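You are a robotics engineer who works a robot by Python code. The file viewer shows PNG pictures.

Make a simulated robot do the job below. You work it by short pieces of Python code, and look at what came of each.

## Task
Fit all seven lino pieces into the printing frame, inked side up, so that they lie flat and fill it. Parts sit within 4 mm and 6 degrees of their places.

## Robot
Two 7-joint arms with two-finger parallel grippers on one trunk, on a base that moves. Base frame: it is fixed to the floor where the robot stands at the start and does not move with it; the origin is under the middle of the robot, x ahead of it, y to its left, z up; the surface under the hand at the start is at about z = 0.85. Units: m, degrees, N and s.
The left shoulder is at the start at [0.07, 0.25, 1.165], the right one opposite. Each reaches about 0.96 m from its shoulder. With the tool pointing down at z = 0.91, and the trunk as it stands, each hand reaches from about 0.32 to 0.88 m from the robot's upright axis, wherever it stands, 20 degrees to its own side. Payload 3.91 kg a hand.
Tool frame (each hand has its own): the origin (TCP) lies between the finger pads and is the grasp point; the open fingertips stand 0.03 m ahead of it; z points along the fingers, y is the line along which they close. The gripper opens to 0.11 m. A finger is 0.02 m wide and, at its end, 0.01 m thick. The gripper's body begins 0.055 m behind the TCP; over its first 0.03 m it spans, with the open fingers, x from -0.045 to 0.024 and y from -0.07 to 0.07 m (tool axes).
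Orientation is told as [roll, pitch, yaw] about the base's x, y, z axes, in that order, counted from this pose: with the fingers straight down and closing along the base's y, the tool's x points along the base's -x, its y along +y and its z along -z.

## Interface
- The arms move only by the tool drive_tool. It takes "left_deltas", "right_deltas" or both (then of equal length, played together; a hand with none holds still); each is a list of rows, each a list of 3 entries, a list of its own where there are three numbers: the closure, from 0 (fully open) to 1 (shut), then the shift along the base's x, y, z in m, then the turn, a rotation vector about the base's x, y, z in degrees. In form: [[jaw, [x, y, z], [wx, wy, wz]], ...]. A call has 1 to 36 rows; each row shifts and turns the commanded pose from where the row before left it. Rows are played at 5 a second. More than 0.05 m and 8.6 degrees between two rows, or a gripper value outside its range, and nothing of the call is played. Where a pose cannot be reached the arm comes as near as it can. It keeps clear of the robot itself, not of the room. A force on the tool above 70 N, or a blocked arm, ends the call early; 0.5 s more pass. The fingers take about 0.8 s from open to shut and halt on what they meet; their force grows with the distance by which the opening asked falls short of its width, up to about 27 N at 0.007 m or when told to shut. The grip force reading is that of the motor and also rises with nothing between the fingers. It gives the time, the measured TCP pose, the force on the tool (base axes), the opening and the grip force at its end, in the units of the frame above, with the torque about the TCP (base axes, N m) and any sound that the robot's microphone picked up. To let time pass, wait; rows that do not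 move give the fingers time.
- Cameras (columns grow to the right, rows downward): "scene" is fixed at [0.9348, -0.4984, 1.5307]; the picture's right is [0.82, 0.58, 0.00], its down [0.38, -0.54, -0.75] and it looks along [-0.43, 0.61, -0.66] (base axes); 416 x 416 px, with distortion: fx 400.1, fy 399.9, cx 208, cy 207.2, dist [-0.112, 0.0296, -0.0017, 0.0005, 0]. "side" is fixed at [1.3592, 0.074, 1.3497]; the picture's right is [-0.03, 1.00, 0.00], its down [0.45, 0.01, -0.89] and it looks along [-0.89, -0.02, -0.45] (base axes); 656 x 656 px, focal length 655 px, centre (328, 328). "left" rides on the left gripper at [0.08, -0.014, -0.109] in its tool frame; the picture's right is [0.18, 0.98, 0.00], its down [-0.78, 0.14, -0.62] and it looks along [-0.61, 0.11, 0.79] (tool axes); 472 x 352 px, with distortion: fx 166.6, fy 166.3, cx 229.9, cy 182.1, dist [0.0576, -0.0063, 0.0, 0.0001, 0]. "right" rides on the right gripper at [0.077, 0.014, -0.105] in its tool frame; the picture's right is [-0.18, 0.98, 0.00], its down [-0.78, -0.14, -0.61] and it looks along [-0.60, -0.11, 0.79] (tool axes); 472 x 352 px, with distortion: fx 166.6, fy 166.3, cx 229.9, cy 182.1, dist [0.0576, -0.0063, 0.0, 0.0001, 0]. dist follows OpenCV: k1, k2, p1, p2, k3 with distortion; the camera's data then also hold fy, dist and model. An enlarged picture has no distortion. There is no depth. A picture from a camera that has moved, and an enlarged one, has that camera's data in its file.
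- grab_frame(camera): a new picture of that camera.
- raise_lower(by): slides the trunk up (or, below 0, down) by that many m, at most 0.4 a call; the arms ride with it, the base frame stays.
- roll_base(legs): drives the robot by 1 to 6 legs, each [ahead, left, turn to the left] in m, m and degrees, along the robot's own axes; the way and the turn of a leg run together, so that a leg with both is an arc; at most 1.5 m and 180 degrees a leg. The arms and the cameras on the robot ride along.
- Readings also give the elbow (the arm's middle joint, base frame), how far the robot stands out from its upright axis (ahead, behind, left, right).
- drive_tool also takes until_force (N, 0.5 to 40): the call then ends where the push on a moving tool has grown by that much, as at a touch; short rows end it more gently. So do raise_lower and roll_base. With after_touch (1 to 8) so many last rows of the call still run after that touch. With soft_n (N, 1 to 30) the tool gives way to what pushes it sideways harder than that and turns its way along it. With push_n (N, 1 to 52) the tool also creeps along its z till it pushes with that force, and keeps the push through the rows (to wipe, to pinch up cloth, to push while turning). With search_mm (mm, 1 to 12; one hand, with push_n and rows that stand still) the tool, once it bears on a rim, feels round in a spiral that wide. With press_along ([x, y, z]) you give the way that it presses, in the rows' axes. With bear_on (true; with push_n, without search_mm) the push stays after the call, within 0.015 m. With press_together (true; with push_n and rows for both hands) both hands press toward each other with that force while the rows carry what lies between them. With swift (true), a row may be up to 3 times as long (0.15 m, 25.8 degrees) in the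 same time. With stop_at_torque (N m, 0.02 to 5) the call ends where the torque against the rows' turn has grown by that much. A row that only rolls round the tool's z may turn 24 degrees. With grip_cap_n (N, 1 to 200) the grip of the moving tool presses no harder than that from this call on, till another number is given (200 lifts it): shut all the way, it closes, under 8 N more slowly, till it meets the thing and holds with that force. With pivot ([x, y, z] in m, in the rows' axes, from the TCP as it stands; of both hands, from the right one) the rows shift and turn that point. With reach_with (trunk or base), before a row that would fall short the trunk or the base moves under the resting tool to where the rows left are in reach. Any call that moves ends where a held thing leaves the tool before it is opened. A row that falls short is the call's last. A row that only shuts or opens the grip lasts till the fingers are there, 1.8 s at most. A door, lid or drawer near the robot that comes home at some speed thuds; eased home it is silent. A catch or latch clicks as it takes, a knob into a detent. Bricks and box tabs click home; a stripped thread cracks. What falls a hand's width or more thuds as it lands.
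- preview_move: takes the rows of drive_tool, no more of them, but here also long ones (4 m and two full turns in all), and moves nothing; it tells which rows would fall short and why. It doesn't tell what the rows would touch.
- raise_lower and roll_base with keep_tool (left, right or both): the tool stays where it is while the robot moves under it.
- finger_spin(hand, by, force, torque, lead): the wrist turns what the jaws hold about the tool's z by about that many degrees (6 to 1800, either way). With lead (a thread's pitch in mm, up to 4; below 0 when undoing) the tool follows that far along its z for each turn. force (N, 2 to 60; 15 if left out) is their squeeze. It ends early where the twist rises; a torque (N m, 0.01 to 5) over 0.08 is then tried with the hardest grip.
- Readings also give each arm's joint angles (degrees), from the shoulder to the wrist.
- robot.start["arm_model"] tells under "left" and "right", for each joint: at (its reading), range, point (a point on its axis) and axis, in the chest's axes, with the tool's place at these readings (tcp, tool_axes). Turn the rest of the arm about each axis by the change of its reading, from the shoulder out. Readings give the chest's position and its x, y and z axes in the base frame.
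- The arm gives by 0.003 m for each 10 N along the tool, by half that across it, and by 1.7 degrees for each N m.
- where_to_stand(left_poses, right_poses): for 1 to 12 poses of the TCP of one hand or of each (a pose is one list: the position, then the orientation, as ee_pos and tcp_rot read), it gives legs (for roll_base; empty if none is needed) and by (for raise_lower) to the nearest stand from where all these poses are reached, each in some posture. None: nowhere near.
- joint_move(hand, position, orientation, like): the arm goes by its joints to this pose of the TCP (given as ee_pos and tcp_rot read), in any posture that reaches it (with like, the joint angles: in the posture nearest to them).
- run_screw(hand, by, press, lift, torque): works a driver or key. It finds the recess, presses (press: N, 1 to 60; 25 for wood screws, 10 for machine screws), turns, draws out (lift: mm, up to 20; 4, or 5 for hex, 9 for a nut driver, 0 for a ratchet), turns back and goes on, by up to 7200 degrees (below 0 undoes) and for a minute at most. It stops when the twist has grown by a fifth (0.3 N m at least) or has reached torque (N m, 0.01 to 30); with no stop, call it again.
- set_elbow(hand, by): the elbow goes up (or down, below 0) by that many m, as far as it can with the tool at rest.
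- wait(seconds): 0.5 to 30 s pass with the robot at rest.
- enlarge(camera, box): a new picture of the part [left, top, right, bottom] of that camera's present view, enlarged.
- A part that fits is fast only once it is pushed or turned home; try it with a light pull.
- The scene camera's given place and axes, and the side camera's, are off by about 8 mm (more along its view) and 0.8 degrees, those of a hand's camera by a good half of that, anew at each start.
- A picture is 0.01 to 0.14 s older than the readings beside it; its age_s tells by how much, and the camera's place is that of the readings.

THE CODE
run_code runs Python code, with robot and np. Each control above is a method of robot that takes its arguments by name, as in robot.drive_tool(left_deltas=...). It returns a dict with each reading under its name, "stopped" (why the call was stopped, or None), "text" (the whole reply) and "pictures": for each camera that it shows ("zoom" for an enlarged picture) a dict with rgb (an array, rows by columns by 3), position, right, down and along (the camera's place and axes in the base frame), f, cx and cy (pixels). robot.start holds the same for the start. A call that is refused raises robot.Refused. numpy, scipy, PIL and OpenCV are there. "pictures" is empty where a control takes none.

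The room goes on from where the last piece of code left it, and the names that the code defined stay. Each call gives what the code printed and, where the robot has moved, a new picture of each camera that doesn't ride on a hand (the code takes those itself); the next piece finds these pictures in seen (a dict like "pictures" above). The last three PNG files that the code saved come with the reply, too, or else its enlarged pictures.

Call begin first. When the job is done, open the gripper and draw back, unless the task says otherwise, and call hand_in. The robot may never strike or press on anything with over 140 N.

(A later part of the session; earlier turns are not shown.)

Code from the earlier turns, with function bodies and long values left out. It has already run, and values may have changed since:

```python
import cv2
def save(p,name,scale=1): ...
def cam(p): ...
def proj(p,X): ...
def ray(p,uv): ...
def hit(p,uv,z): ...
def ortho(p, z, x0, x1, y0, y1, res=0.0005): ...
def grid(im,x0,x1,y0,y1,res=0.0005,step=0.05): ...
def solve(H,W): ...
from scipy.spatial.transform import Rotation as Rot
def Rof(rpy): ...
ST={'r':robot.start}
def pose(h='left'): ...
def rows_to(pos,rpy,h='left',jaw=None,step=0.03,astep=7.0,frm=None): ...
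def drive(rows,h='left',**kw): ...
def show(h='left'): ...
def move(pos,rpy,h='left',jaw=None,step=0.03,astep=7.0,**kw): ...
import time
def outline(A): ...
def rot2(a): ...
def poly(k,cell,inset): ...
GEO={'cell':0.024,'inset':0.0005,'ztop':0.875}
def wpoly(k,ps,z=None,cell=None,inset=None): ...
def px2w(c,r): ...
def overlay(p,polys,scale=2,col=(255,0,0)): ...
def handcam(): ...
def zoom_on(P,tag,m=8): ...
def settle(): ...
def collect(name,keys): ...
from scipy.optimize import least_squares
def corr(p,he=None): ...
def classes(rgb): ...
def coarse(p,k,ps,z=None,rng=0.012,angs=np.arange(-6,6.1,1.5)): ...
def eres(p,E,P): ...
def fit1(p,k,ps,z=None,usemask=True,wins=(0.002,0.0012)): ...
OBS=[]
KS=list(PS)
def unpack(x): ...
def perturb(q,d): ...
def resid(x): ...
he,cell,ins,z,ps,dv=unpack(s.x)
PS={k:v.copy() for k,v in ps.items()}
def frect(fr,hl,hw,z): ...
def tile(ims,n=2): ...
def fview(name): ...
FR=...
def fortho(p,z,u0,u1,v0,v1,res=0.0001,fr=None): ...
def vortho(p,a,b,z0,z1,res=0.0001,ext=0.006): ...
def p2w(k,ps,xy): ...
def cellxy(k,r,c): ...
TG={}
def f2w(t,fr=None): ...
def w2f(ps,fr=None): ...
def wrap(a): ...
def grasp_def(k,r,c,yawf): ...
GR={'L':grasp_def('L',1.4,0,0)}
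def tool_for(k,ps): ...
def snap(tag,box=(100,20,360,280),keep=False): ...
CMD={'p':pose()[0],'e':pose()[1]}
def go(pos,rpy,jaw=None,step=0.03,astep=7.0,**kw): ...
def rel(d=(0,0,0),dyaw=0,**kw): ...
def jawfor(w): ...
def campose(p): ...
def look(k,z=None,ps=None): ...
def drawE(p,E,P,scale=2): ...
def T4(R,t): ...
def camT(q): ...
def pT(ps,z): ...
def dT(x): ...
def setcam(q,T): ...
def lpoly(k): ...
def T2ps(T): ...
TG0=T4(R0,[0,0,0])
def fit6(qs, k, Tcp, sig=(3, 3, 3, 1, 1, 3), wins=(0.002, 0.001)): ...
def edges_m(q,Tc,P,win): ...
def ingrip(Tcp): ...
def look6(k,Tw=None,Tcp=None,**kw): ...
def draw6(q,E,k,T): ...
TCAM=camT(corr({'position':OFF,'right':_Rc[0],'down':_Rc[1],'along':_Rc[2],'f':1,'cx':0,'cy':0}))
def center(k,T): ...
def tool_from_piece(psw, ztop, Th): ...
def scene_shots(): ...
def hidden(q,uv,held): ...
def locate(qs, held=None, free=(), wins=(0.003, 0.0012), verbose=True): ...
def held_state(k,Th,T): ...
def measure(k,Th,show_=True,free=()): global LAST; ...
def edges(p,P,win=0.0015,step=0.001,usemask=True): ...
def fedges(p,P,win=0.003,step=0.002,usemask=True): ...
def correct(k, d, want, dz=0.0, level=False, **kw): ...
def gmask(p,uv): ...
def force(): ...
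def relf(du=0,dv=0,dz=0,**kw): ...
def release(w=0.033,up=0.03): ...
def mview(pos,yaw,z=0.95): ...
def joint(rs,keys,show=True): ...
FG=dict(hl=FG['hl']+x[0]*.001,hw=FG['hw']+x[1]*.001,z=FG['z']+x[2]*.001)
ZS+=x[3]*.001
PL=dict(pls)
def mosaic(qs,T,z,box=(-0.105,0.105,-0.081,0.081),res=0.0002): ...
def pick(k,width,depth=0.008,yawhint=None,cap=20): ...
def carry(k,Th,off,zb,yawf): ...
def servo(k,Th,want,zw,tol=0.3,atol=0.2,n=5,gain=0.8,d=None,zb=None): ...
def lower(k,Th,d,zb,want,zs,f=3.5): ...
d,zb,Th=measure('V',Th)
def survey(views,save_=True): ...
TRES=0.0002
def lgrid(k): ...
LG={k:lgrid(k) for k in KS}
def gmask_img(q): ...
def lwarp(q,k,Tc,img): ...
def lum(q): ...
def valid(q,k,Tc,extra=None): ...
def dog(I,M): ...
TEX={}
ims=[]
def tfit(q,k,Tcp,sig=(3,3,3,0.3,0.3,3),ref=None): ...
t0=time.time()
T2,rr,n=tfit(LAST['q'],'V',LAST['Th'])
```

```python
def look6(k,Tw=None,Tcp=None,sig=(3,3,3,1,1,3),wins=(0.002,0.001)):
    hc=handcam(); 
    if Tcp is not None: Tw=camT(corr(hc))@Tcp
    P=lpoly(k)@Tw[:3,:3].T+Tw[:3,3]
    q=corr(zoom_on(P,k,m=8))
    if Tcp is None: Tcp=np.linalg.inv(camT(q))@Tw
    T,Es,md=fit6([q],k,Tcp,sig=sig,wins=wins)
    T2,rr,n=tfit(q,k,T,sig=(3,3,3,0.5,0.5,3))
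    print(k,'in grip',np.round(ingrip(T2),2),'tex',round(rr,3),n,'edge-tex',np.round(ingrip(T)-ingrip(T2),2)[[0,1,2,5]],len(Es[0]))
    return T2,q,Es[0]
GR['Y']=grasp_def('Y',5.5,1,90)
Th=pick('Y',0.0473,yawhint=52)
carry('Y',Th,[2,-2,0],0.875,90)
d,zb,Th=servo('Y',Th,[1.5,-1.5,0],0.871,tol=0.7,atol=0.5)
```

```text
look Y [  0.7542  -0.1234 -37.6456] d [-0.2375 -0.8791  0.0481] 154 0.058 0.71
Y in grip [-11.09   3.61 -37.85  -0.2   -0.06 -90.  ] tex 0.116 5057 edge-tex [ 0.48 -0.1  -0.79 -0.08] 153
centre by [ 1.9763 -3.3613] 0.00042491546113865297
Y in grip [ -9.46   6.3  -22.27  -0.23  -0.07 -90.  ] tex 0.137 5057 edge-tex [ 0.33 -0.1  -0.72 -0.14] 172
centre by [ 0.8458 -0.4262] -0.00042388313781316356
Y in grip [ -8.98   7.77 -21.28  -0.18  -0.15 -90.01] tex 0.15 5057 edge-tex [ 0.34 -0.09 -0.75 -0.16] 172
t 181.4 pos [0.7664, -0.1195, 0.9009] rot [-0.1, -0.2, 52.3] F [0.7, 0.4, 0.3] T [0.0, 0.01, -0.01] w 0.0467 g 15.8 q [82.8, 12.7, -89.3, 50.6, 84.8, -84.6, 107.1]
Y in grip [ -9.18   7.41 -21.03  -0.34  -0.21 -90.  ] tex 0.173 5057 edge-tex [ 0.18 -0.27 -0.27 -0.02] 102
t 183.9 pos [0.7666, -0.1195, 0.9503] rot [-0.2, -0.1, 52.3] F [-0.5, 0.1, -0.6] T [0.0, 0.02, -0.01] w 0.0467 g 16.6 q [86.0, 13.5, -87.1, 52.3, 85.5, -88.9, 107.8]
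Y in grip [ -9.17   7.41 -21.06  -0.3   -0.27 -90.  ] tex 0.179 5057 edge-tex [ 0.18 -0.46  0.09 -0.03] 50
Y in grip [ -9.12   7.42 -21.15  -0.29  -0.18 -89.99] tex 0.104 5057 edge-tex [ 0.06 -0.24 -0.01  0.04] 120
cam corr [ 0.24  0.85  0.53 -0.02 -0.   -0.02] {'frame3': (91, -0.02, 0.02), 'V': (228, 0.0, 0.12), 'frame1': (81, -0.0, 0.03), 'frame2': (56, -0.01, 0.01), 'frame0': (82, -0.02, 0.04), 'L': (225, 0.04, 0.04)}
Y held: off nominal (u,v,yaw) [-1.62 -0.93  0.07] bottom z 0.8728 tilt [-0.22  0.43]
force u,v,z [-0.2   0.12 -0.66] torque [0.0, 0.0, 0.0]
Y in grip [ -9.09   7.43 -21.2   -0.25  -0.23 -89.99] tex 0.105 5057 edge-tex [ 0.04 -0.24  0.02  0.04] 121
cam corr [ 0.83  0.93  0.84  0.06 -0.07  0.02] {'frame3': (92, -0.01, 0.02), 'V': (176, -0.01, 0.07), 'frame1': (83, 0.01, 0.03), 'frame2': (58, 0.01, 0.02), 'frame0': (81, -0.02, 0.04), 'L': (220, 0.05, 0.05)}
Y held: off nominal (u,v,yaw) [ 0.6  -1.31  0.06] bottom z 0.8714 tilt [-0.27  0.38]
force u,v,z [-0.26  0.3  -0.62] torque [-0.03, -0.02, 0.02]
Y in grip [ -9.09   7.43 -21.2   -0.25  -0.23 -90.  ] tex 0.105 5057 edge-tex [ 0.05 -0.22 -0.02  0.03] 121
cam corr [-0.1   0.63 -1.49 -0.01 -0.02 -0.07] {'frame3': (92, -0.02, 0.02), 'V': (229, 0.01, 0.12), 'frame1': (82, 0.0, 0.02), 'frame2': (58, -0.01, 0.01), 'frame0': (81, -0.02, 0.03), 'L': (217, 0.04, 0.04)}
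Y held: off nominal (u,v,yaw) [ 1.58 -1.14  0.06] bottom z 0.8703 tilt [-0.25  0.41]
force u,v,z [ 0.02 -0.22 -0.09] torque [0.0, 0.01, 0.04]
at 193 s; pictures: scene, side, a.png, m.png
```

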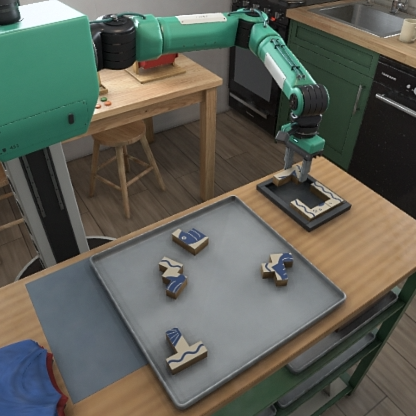

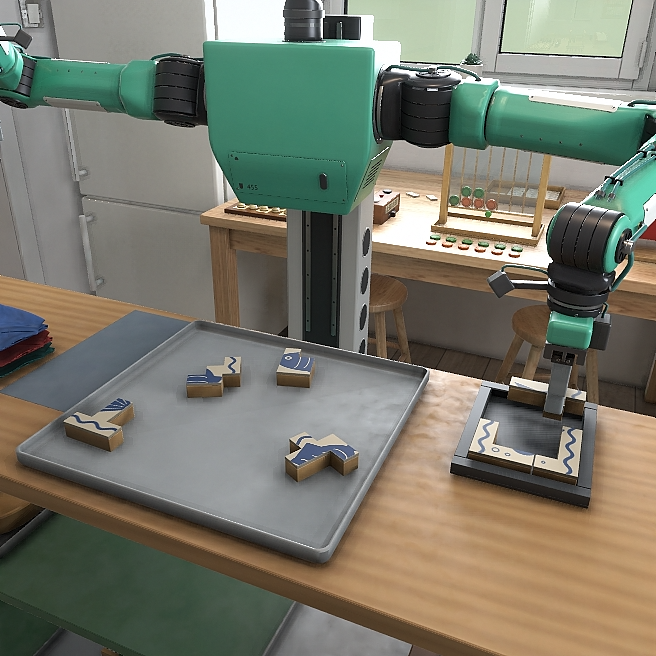

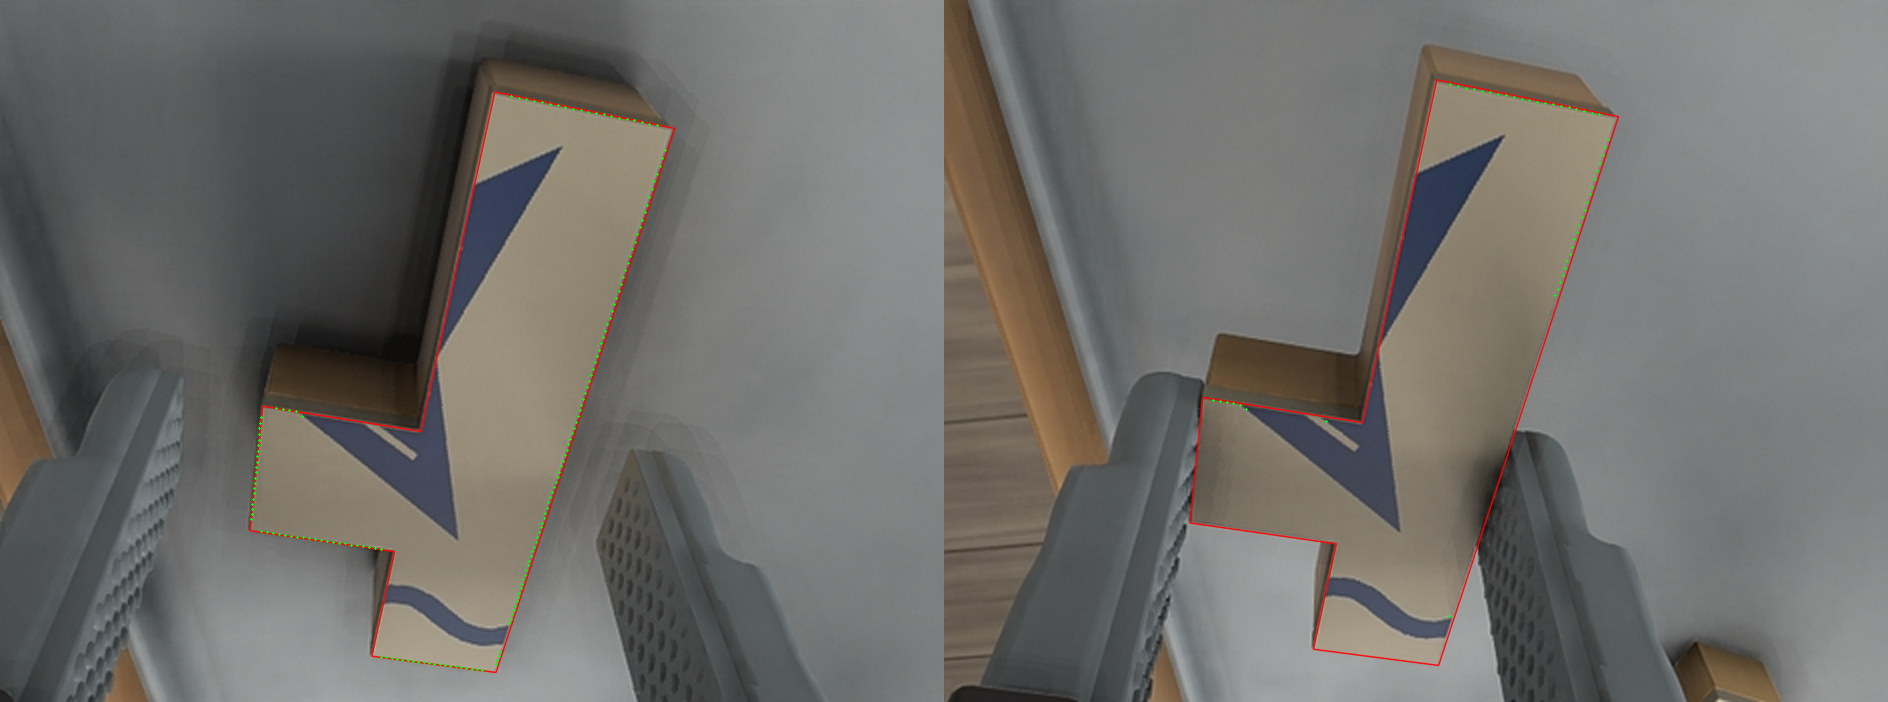

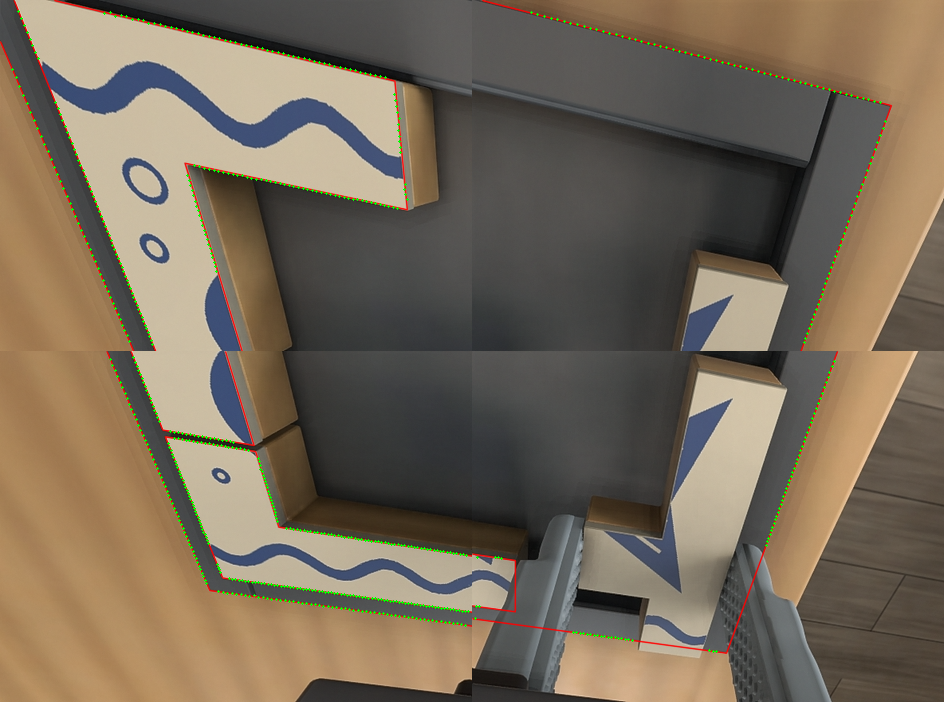

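```python
def lower(k,Th,d,zb,want,zs,f=3.5,db=(0.3,0.3,0.25),gain=0.6):
    for z in zs:
        e=np.array(want,float)-d; e[np.abs(e)<np.array(db)]=0
        r=correct(k,d,d+gain*e,dz=z-zb,step=0.0015,until_force=f); d,zb,Th=measure(k,Th); force()
        if r['stopped'] or ST['r']['left_mean force'][2]>2.5: break
    return d,zb,Th
d,zb,Th=lower('Y',Th,d,zb,[1.5,-1.2,0],[0.863,0.857])
correct('Y',d,[-0.2,0.2,d[2]],dz=0,step=0.0007); d,zb,Th=measure('Y',Th); force()
```

```text
Y in grip [ -9.1    7.43 -21.18  -0.26  -0.22 -89.99] tex 0.105 5057 edge-tex [ 0.03 -0.21 -0.01  0.07] 121
cam corr [-1.22  0.48 -1.01 -0.02 -0.04 -0.04] {'frame3': (83, -0.02, 0.02), 'V': (214, -0.0, 0.1), 'frame1': (82, 0.01, 0.02), 'frame2': (53, -0.02, 0.02), 'frame0': (84, -0.01, 0.04), 'L': (222, 0.05, 0.05)}
Y held: off nominal (u,v,yaw) [ 0.84 -0.84  0.05] bottom z 0.8634 tilt [-0.25  0.41]
force u,v,z [-0.13  0.04 -0.28] torque [0.0, 0.01, -0.02]
Y in grip [ -9.12   7.42 -21.15  -0.28  -0.21 -90.  ] tex 0.105 5057 edge-tex [ 0.04 -0.18 -0.04  0.04] 121
cam corr [ 0.24  1.4   0.16  0.02 -0.07 -0.06] {'frame3': (77, -0.02, 0.02), 'V': (170, -0.03, 0.08), 'frame2': (58, -0.01, 0.01), 'frame1': (64, 0.04, 0.04), 'frame0': (147, -0.01, 0.04), 'L': (278, 0.05, 0.06)}
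Y held: off nominal (u,v,yaw) [ 1.7  -1.08  0.06] bottom z 0.8568 tilt [-0.25  0.41]
force u,v,z [-0.01 -0.31 -0.5 ] torque [-0.01, -0.02, 0.02]
Y in grip [ -9.09   7.43 -21.19  -0.25  -0.21 -90.  ] tex 0.105 5057 edge-tex [ 0.01 -0.23  0.03  0.04] 121
cam corr [-1.03  0.39 -0.71  0.02 -0.06 -0.03] {'frame3': (75, -0.01, 0.02), 'V': (211, -0.06, 0.07), 'frame2': (52, 0.01, 0.01), 'frame1': (63, 0.06, 0.06), 'frame0': (147, -0.0, 0.04), 'L': (280, 0.06, 0.06)}
Y held: off nominal (u,v,yaw) [0.44 0.08 0.06] bottom z 0.8567 tilt [-0.27  0.36]
force u,v,z [ 0.15 -0.25 -0.08] torque [0.0, 0.03, -0.01]
at 198 s; pictures: scene, side, m.png
```

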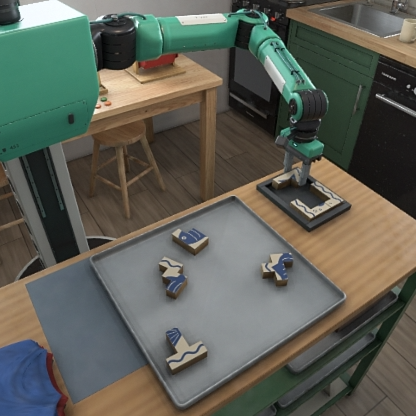

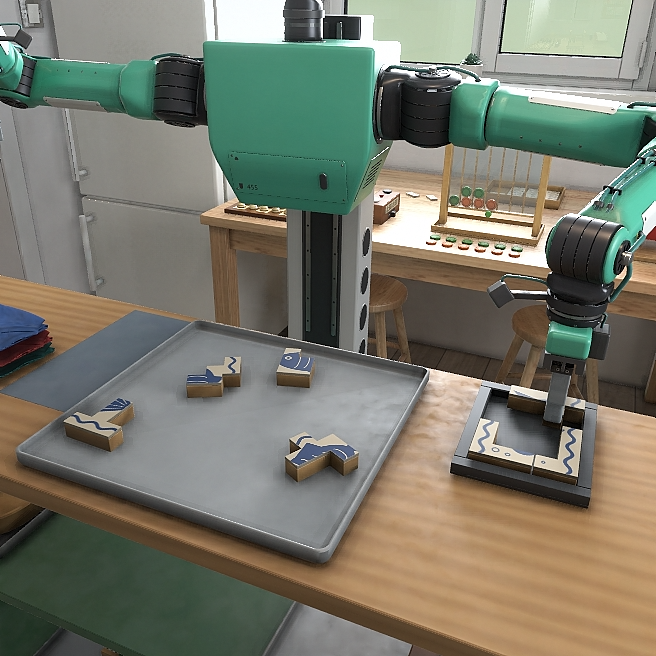

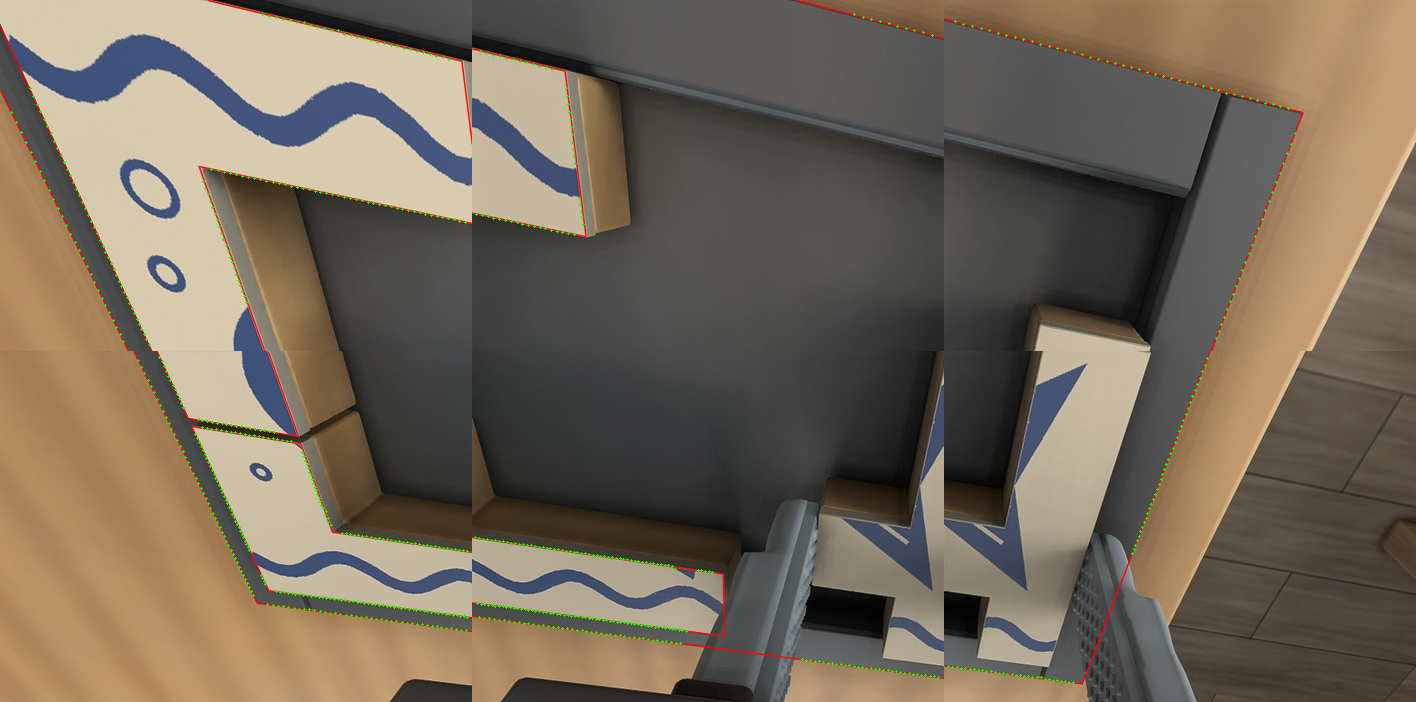

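```python
def fuv():
    F=np.array(ST['r']['left_mean force']); return np.r_[rot2(-FR[2])@F[:2],F[2]]
def snug(k,Th,su,sv,n=5,st=0.45,lim=0.9):
    for i in range(n):
        F=fuv(); du=su*st if su and -su*F[0]<lim else 0; dv_=sv*st if sv and -sv*F[1]<lim else 0
        if not du and not dv_: break
        relf(du=du,dv=dv_); settle(); force()
    d,zb,Th=measure(k,Th); force(); return d,zb,Th
d,zb,Th=snug('Y',Th,-1,1)
```

```text
force u,v,z [-0.08 -0.45 -0.43] torque [0.0, 0.0, 0.03]
force u,v,z [ 0.1  -1.8  -0.91] torque [-0.04, 0.01, -0.02]
force u,v,z [ 2.66 -1.38 -0.94] torque [-0.1, -0.1, -0.03]
Y in grip [ -9.11   7.4  -21.16  -0.28  -0.2  -90.  ] tex 0.104 5057 edge-tex [ 0.05 -0.21 -0.03  0.04] 122
cam corr [-0.61  0.51 -1.53 -0.02  0.04 -0.06] {'frame3': (72, -0.02, 0.03), 'V': (188, -0.02, 0.1), 'frame1': (79, 0.01, 0.02), 'frame2': (44, -0.03, 0.03), 'frame0': (105, -0.02, 0.04), 'L': (225, 0.05, 0.06)}
Y held: off nominal (u,v,yaw) [-0.97  0.68 -0.03] bottom z 0.8578 tilt [-0.48  0.51]
force u,v,z [ 2.58 -1.72 -0.98] torque [-0.13, -0.09, -0.04]
at 202 s; pictures: scene, side, m.png
```

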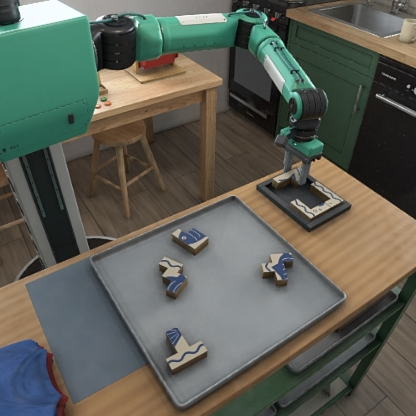

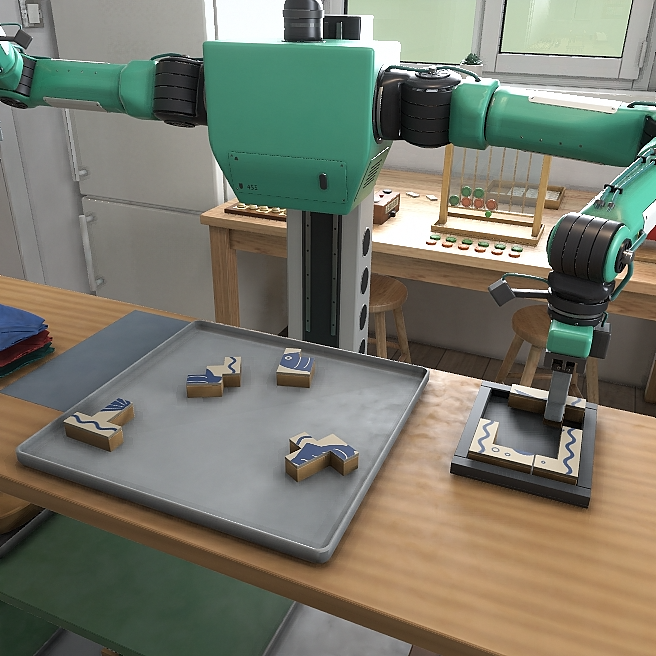

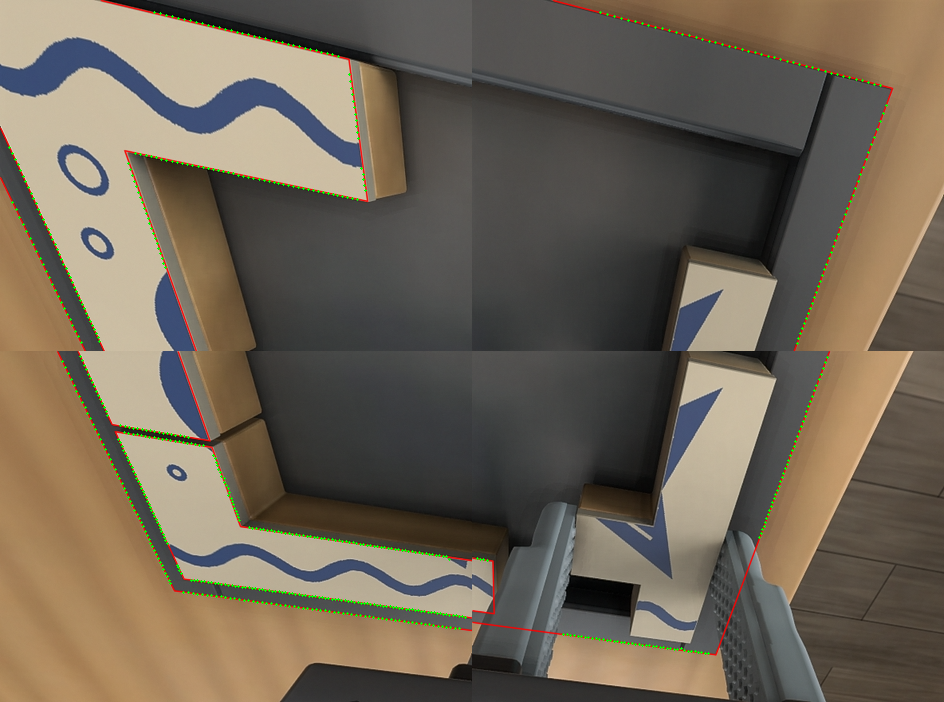

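```python
relf(du=0.25,dv=-0.15,dz=-1.7); d,zb,Th=measure('Y',Th); force()
release(w=0.057); PL['Y']=TG['Y']+np.array([-0.5,0.5,0])*[.001,.001,1]
rs=survey([([0.0,0.0],90),([0.0,0.0],0),([0.0,0.0],-90)])
x,pls=joint(rs,list(PL))
```

```text
Y in grip [ -9.12   7.41 -21.14  -0.29  -0.18 -90.  ] tex 0.105 5057 edge-tex [ 0.04 -0.22 -0.03  0.03] 122
cam corr [ 0.04  1.19 -0.34  0.04 -0.01 -0.02] {'frame3': (71, -0.02, 0.03), 'V': (185, -0.02, 0.1), 'frame1': (79, 0.01, 0.04), 'frame2': (43, -0.02, 0.02), 'frame0': (105, -0.01, 0.04), 'L': (225, 0.05, 0.06)}
Y held: off nominal (u,v,yaw) [-0.93  0.59 -0.02] bottom z 0.8561 tilt [-0.31  0.37]
force u,v,z [ 2.14 -0.27  0.55] torque [0.02, -0.05, -0.04]
cam corr [ 0.57  0.23 -0.3   0.06  0.02  0.02] {'frame3': (71, -0.0, 0.02), 'V': (149, 0.02, 0.03), 'frame1': (61, -0.01, 0.02), 'frame0': (120, 0.01, 0.04), 'L': (164, 0.01, 0.02), 'Y': (152, 0.01, 0.01)}
{'L': array([0.37, 0.56, 0.07]), 'V': array([ 0.25, -0.23, -0.11]), 'Y': array([-0.57,  0.6 ,  0.07])}
cam corr [ 0.52 -0.47 -0.03  0.11  0.13 -0.07] {'frame1': (118, 0.01, 0.03), 'frame2': (94, -0.01, 0.02), 'Y': (131, -0.0, 0.03), 'frame0': (130, 0.01, 0.05), 'frame3': (141, 0.0, 0.04), 'L': (254, 0.01, 0.02), 'V': (201, 0.02, 0.03)}
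{'L': array([0.47, 0.5 , 0.05]), 'V': array([ 0.37, -0.35, -0.08]), 'Y': array([-0.45,  0.57,  0.05])}
cam corr [-0.11 -1.98 -0.04  0.11 -0.11 -0.03] {'frame1': (69, -0.01, 0.03), 'Y': (114, -0.02, 0.03), 'frame3': (63, -0.02, 0.04), 'L': (139, 0.02, 0.03), 'frame2': (128, 0.0, 0.04), 'V': (186, 0.04, 0.05)}
{'L': array([0.36, 0.42, 0.04]), 'V': array([ 0.18, -0.43, -0.08]), 'Y': array([-0.71,  0.46,  0.  ])}
PL {'L': array([0.4 , 0.5 , 0.05]), 'V': array([ 0.27, -0.34, -0.09]), 'Y': array([-0.57,  0.54,  0.04])}
dhl,dhw,dz,dZS [ 0.0073 -0.0392  0.1323  0.234 ] med 0.030283714280238128
{'L': array([0.35, 0.45, 0.07]), 'V': array([ 0.22, -0.34, -0.1 ]), 'Y': array([-0.56,  0.49,  0.07])}
[[ 0.497   0.1488 -0.1252  0.0696  0.0037  0.0119]
 [ 0.4073 -0.4697  0.0268  0.1122  0.0752 -0.0677]
 [ 0.007  -2.0279  0.0967  0.1392 -0.068  -0.0509]]
at 215 s; pictures: scene, side, m.png, s.png
```

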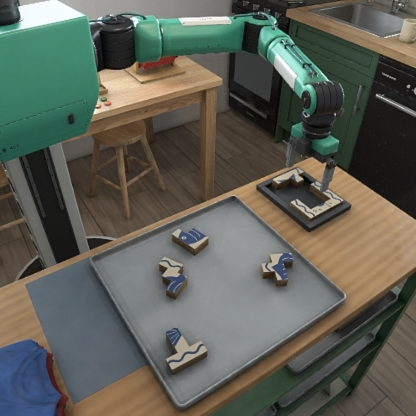

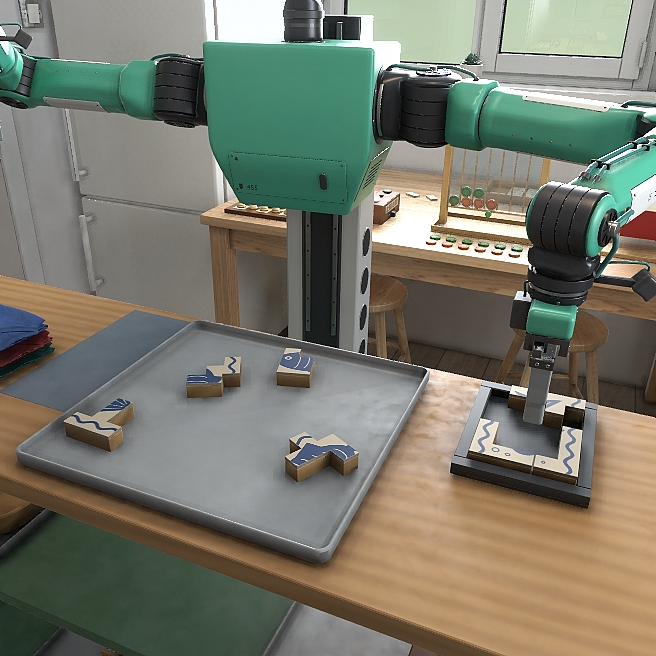

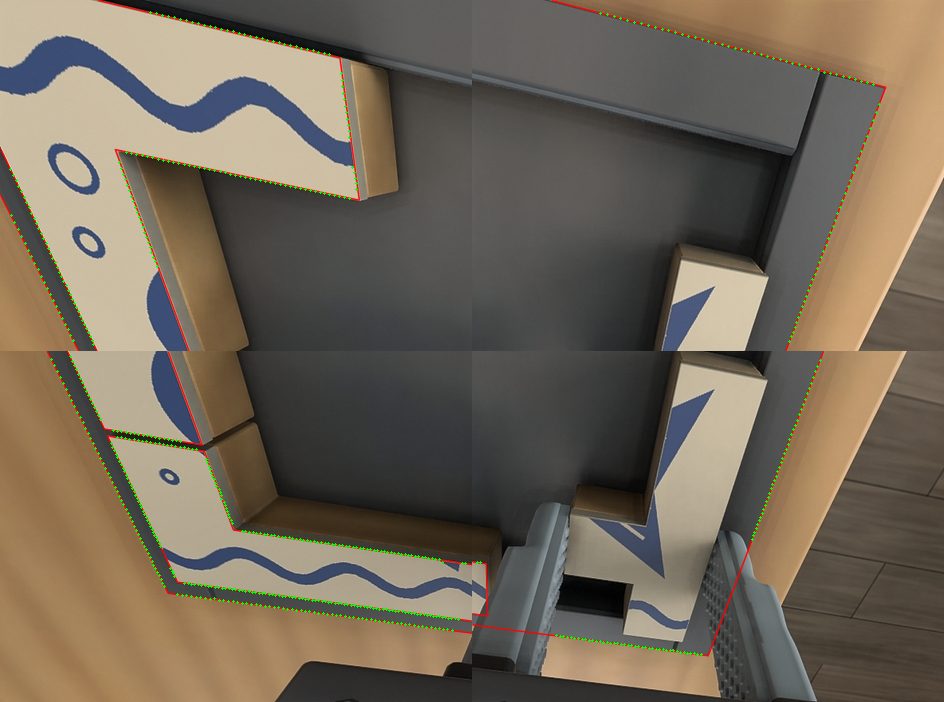

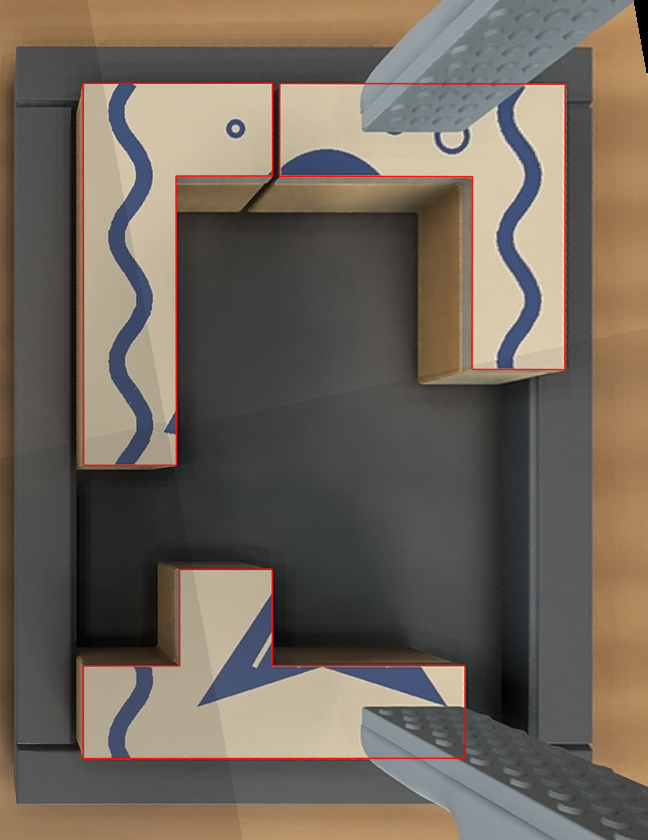

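```python
FG['z']+=x[2]*.001; ZS+=x[3]*.001; PL=dict(pls)
def pick(k,width,depth=0.008,yawhint=None,cap=20,marg=0.02):
    t=tool_for(k,PS[k]); yaw=t[2]
    if yawhint is not None: yaw=yawhint+wrap(yaw-yawhint)
    if CMD['p'][2]<0.945: go([CMD['p'][0],CMD['p'][1],0.95],CMD['e'])
    go([t[0],t[1],0.95],[0,0,yaw],jaw=jawfor(width+marg)); go([t[0],t[1],0.918],[0,0,yaw],step=0.016); settle()
    q,f,E=look(k); Tw=pT(f,GEO['ztop']); T,q,E=look6(k,Tw=Tw,sig=(2,2,1.5,0.3,0.3,2))
    d,da=center(k,T); g=ingrip(T); rel(d*0.8,da)
    rel([0,0,g[2]/1000+0.030-depth],step=0.004,until_force=4); settle()
    T,q,E=look6(k,Tw=Tw,sig=(2,2,1.5,0.3,0.3,2)); d,da=center(k,T); dz=ingrip(T)[2]/1000+0.030-depth
    if np.abs(d).max()>0.0012 or abs(dz)>0.0007 or abs(da)>0.6:
        d[2]=dz; rel(d*0.7,da*0.5); settle(); T,q,E=look6(k,Tw=Tw,sig=(2,2,1.5,0.3,0.3,2))
    im1=draw6(q,E,k,T)
    drive([[jawfor(width+0.008),[0,0,0],[0,0,0]]]); drive([[1.0,[0,0,0],[0,0,0]]]*3,grip_cap_n=cap); settle(); show()
    T,q,E=look6(k,Tcp=T,sig=(1,2,0.3,0.3,0.3,1))
    rel([0,0,0.01],step=0.005); rel([0,0,0.04]); settle(); show()
    T,q,E=look6(k,Tcp=T,sig=(0.5,0.5,0.3,0.3,0.3,0.5),wins=(0.001,0.0008))
    save(tile([im1,draw6(q,E,k,T)],2),'a.png')
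    return T
GR['T']=grasp_def('T',5,4,-90)
Th=pick('T',0.0714,yawhint=-24,marg=0.014)
carry('T',Th,[1.5,0.4,0],0.886,-90)
d,zb,Th=servo('T',Th,[1.2,0.4,0],0.881,tol=0.4,atol=0.3,gain=0.7)
```

```text
look T [  0.6948  -0.2219 -23.5091] d [-0.9386  0.843   0.0125] 156 0.032 0.78
T in grip [-11.06  -1.22 -38.55  -0.21  -0.39  -0.09] tex 0.039 8642 edge-tex [ 0.11  0.   -0.21 -0.02] 157
centre by [ 2.6297 -2.4718] -0.08843963454683035
T in grip [-14.07  -0.18 -21.82  -0.25  -0.45  -0.11] tex 0.042 8642 edge-tex [ 0.02  0.   -0.09  0.  ] 145
centre by [ 0.2871 -0.3256] -0.10983035472406755
t 227.0 pos [0.7089, -0.2267, 0.8994] rot [-0.1, 0.1, -23.5] F [-0.5, -0.4, -0.9] T [0.01, 0.02, 0.03] w 0.0707 g 16.0 q [82.8, 0.8, -88.9, 45.8, 84.1, -85.5, 38.4]
T in grip [-14.35   0.18 -21.58  -0.33  -0.6    0.01] tex 0.055 8177 edge-tex [ 0.09  0.02 -0.22 -0.06] 108
t 229.4 pos [0.7107, -0.2263, 0.951] rot [-0.1, 0.0, -23.5] F [0.6, 0.7, -0.6] T [0.01, 0.01, 0.0] w 0.0707 g 15.6 q [86.1, 1.6, -87.6, 47.6, 85.5, -88.9, 39.2]
T in grip [-14.36   0.19 -21.55  -0.32  -0.58   0.01] tex 0.059 8152 edge-tex [ 0.15 -0.2  -0.04 -0.07] 61
T in grip [-14.36   0.19 -21.56  -0.34  -0.61  -0.  ] tex 0.057 8200 edge-tex [ 0.44 -0.15 -0.03 -0.07] 95
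cam corr [-0.04  0.78 -0.87 -0.03  0.05  0.01] {'frame1': (86, -0.09, 0.1), 'L': (265, 0.05, 0.05), 'Y': (171, 0.04, 0.04), 'frame0': (55, -0.04, 0.04), 'frame3': (105, 0.0, 0.02), 'frame2': (37, -0.05, 0.05), 'V': (161, 0.03, 0.04)}
T held: off nominal (u,v,yaw) [-4.04  1.75  0.3 ] bottom z 0.8838 tilt [0.54 0.41]
force u,v,z [-0.19 -0.09 -0.29] torque [-0.01, 0.0, 0.01]
T in grip [-14.38   0.19 -21.52  -0.32  -0.56   0.01] tex 0.057 8201 edge-tex [ 0.46 -0.14 -0.08 -0.09] 108
cam corr [-1.34 -0.27  0.3   0.02  0.09 -0.04] {'frame1': (86, -0.1, 0.12), 'L': (271, 0.06, 0.07), 'Y': (180, 0.05, 0.05), 'frame0': (50, -0.01, 0.01), 'frame3': (107, -0.01, 0.01), 'frame2': (34, -0.03, 0.04), 'V': (159, 0.04, 0.05)}
T held: off nominal (u,v,yaw) [0.97 1.39 0.31] bottom z 0.8818 tilt [0.56 0.34]
force u,v,z [ 0.04  0.32 -0.69] torque [0.01, -0.01, 0.02]
T in grip [-14.37   0.19 -21.53  -0.33  -0.58   0.  ] tex 0.055 8169 edge-tex [ 0.43 -0.15 -0.02 -0.08] 106
cam corr [-0.35 -1.48  0.76  0.   -0.06  0.07] {'frame1': (88, -0.1, 0.11), 'L': (236, 0.04, 0.04), 'Y': (189, 0.03, 0.03), 'frame0': (42, -0.04, 0.04), 'frame3': (107, -0.01, 0.01), 'frame2': (34, -0.04, 0.04), 'V': (167, 0.04, 0.05)}
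T held: off nominal (u,v,yaw) [ 1.51  0.49 -0.19] bottom z 0.8817 tilt [0.61 0.36]
force u,v,z [ 0.2  -0.3  -0.52] torque [-0.02, -0.01, -0.03]
at 238 s; pictures: scene, side, a.png, m.png
```

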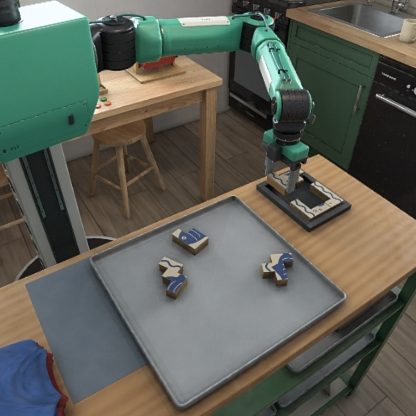

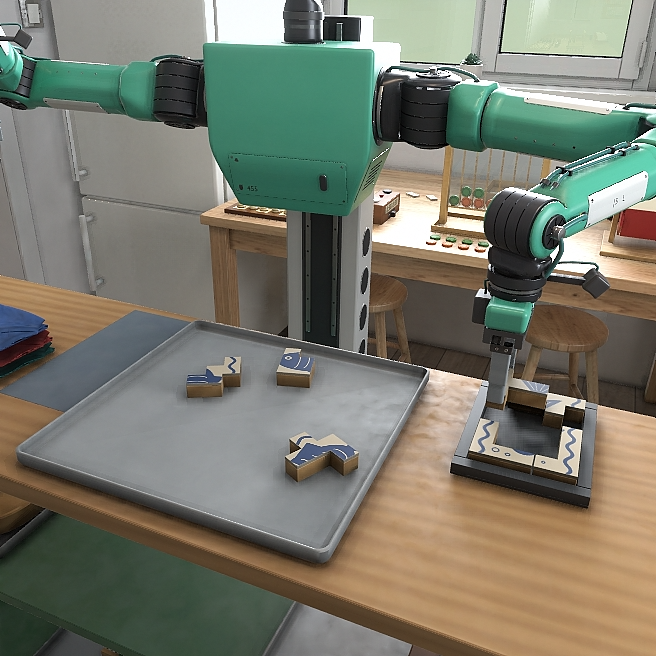

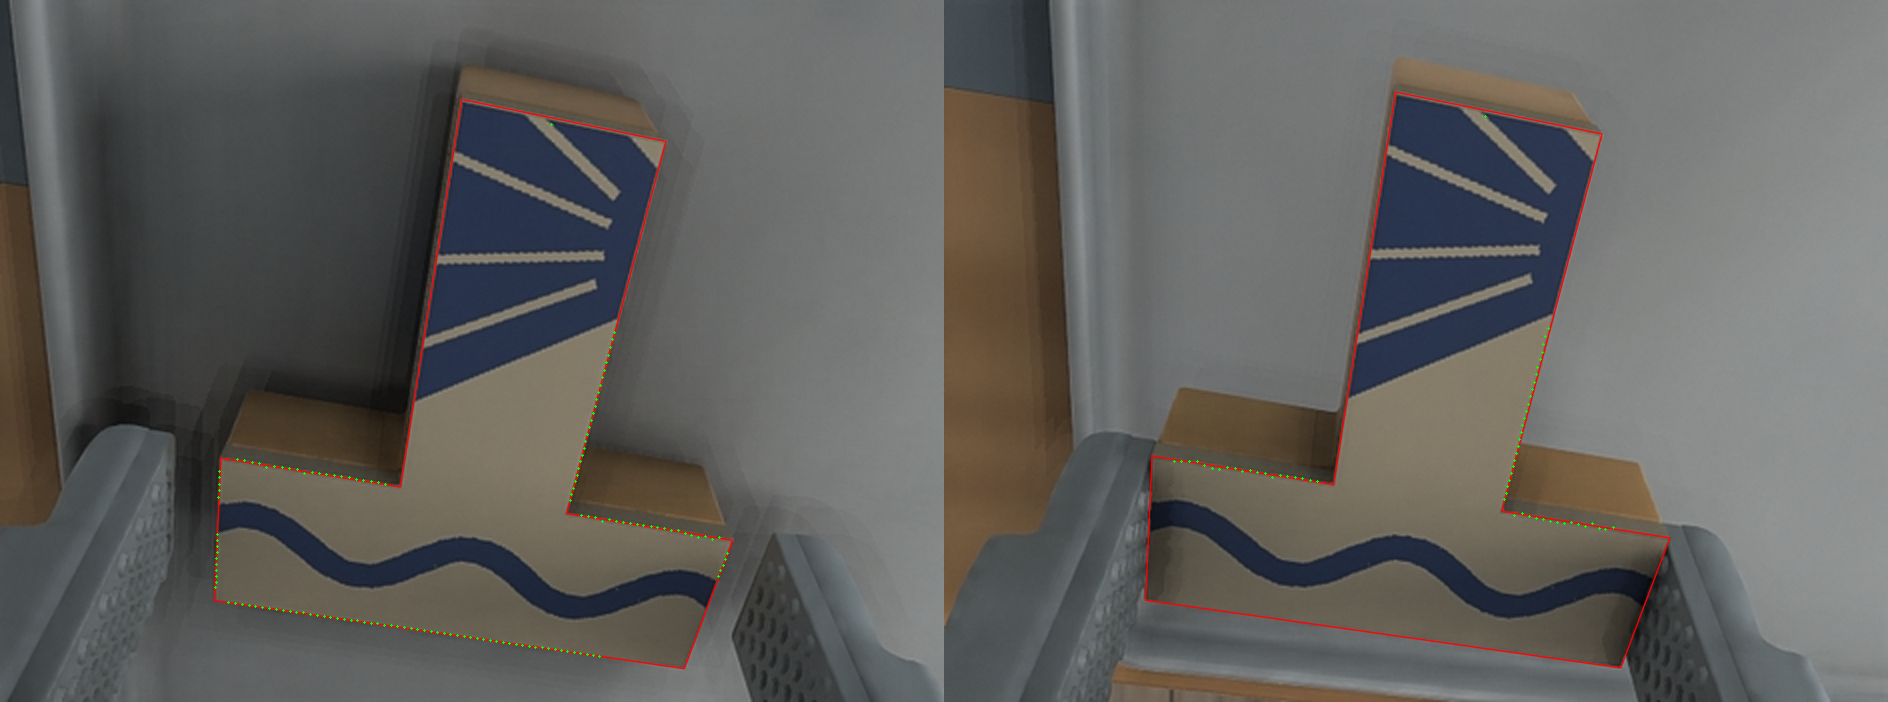

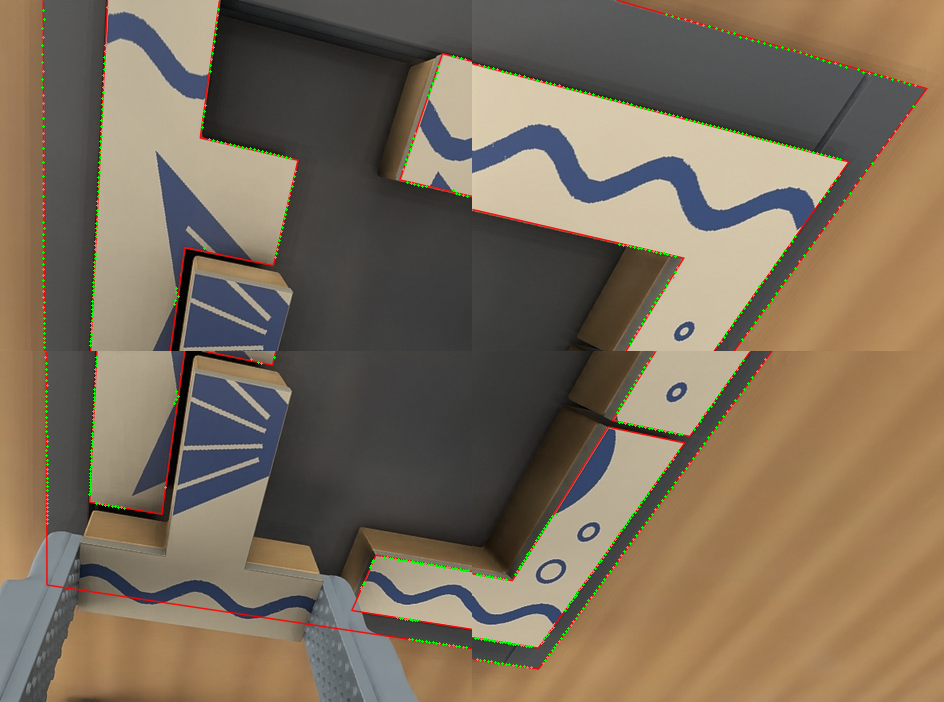

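```python
d,zb,Th=lower('T',Th,d,zb,[1.2,0.45,0],[0.875,0.869,0.863,0.857])
```

```text
T in grip [-14.37   0.19 -21.55  -0.34  -0.6    0.  ] tex 0.055 8181 edge-tex [ 0.43 -0.14 -0.02 -0.08] 122
cam corr [-0.97 -0.32  0.76 -0.    0.01  0.09] {'frame1': (85, -0.09, 0.11), 'L': (207, 0.02, 0.03), 'Y': (173, 0.03, 0.04), 'frame0': (35, -0.03, 0.03), 'frame3': (105, -0.01, 0.01), 'frame2': (35, -0.05, 0.05), 'V': (187, 0.03, 0.04)}
T held: off nominal (u,v,yaw) [ 1.33 -0.44 -0.16] bottom z 0.8757 tilt [0.63 0.37]
force u,v,z [ 0.05 -0.41 -0.35] torque [0.01, -0.02, 0.0]
T in grip [-14.34   0.2  -21.61  -0.36  -0.68  -0.01] tex 0.055 8176 edge-tex [ 0.4  -0.14  0.03 -0.07] 127
cam corr [-2.14 -0.73 -0.05  0.09 -0.02  0.08] {'frame1': (85, -0.1, 0.1), 'L': (199, 0.01, 0.02), 'Y': (168, 0.03, 0.03), 'frame0': (26, -0.16, 0.16), 'frame3': (99, -0.01, 0.02), 'frame2': (35, -0.04, 0.04), 'V': (186, 0.02, 0.03)}
T held: off nominal (u,v,yaw) [ 1.57 -0.24 -0.19] bottom z 0.8687 tilt [0.62 0.47]
force u,v,z [ 0.42  0.27 -0.4 ] torque [-0.04, -0.01, 0.01]
T in grip [-14.34   0.2  -21.6   -0.35  -0.67  -0.01] tex 0.055 8209 edge-tex [ 0.42 -0.12 -0.05 -0.09] 131
cam corr [-1.18 -0.62 -0.5  -0.02 -0.04 -0.1 ] {'frame1': (81, -0.1, 0.1), 'L': (200, -0.01, 0.02), 'Y': (162, 0.04, 0.05), 'frame0': (22, -0.18, 0.18), 'frame3': (93, 0.0, 0.02), 'frame2': (90, -0.01, 0.03), 'V': (204, 0.01, 0.02)}
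T held: off nominal (u,v,yaw) [ 1.02  0.88 -0.2 ] bottom z 0.8626 tilt [0.56 0.47]
force u,v,z [ 0.14 -0.   -0.42] torque [0.02, 0.01, 0.02]
T in grip [-13.84   0.39 -22.72  -0.8   -2.07  -0.3 ] tex 0.09 8195 edge-tex [-0.1  -0.29  1.03  0.15] 129
cam corr [-0.83 -1.2  -0.08 -0.   -0.06  0.  ] {'frame1': (80, -0.06, 0.09), 'Y': (158, 0.02, 0.04), 'frame0': (13, -0.22, 0.22), 'frame3': (89, 0.01, 0.02), 'L': (181, -0.02, 0.02), 'frame2': (90, -0.0, 0.03), 'V': (202, -0.0, 0.02)}
T held: off nominal (u,v,yaw) [ 1.09  0.19 -0.48] bottom z 0.8558 tilt [1.   1.86]
force u,v,z [-0.6  -0.2  -0.78] torque [0.0, -0.02, 0.0]
at 245 s; pictures: scene, side, m.png
```

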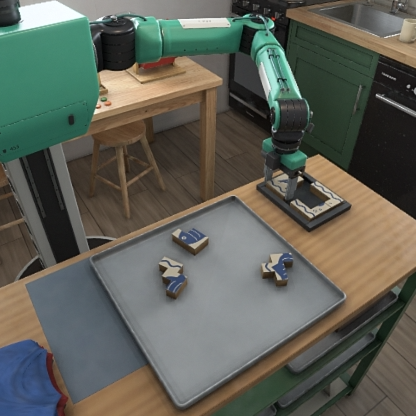

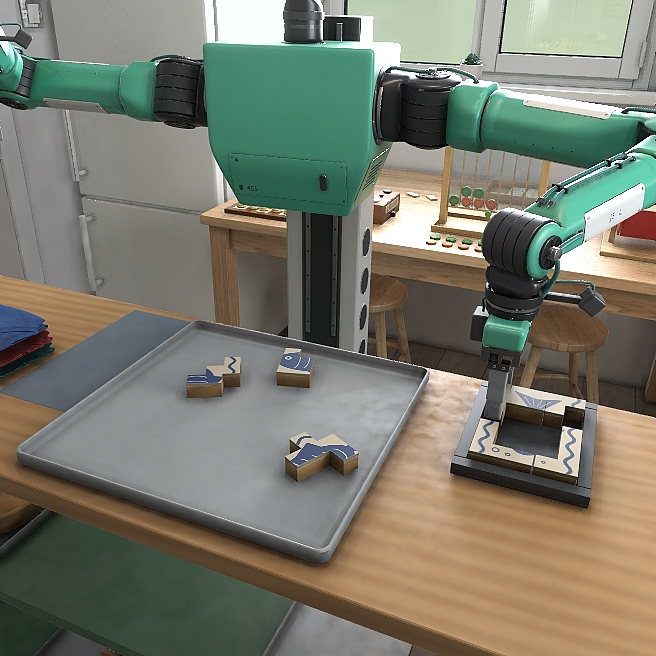

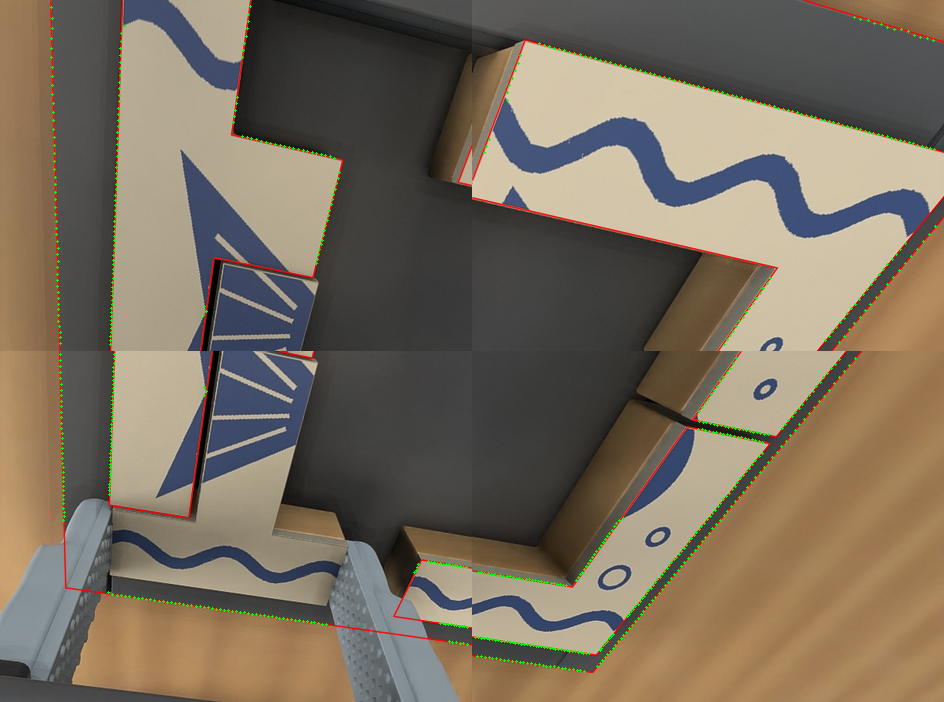

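```python
def look6(k,Tw=None,Tcp=None,sig=(3,3,3,1,1,3),wins=(0.002,0.001)):
    hc=handcam(); 
    if Tcp is not None: Tw=camT(corr(hc))@Tcp
    P=lpoly(k)@Tw[:3,:3].T+Tw[:3,3]
    q=corr(zoom_on(P,k,m=8)); held=Tcp is not None
    if Tcp is None: Tcp=np.linalg.inv(camT(q))@Tw
    T,Es,md=fit6([q],k,Tcp,sig=sig,wins=wins)
    c=[tfit(q,k,T,sig=(3,3,3,0.5,0.5,3))]
    if held: c.append(tfit(q,k,Tcp,sig=(3,3,3,0.5,0.5,3)))
    T2,rr,n=min(c,key=lambda a:a[1])
    if rr>0.07:
        c.append(tfit(q,k,T2,sig=(3,3,3,0.5,0.5,3))); T2,rr,n=min(c,key=lambda a:a[1]+(0.002 if a is c[-1] else 0))
    print(k,'in grip',np.round(ingrip(T2),2),'tex',np.round([a[1] for a in c],3))
    return T2,q,Es[0]
def fromgrip(g): return np.linalg.inv(TG0@TCAM)@T4(Rot.from_euler('xyz',g[3:],degrees=True).as_matrix(),np.array(g[:3])/1000)
Th=fromgrip([-14.34,0.2,-21.6,-0.35,-0.67,-0.01]); d,zb,Th=measure('T',Th); force()
```

```text
T in grip [-14.37   0.19 -21.55  -0.35  -0.6   -0.01] tex [0.092 0.053]
cam corr [-0.81 -1.11 -0.1   0.01 -0.05 -0.  ] {'frame1': (80, -0.09, 0.11), 'Y': (157, 0.03, 0.04), 'frame0': (13, -0.2, 0.2), 'frame3': (89, 0.01, 0.01), 'L': (182, -0.01, 0.01), 'frame2': (90, 0.0, 0.03), 'V': (201, -0.0, 0.02)}
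T held: off nominal (u,v,yaw) [ 0.93  0.71 -0.2 ] bottom z 0.8571 tilt [0.53 0.4 ]
force u,v,z [-0.16  0.   -0.51] torque [0.02, 0.02, -0.01]
at 246 s; pictures: scene, side, m.png
```

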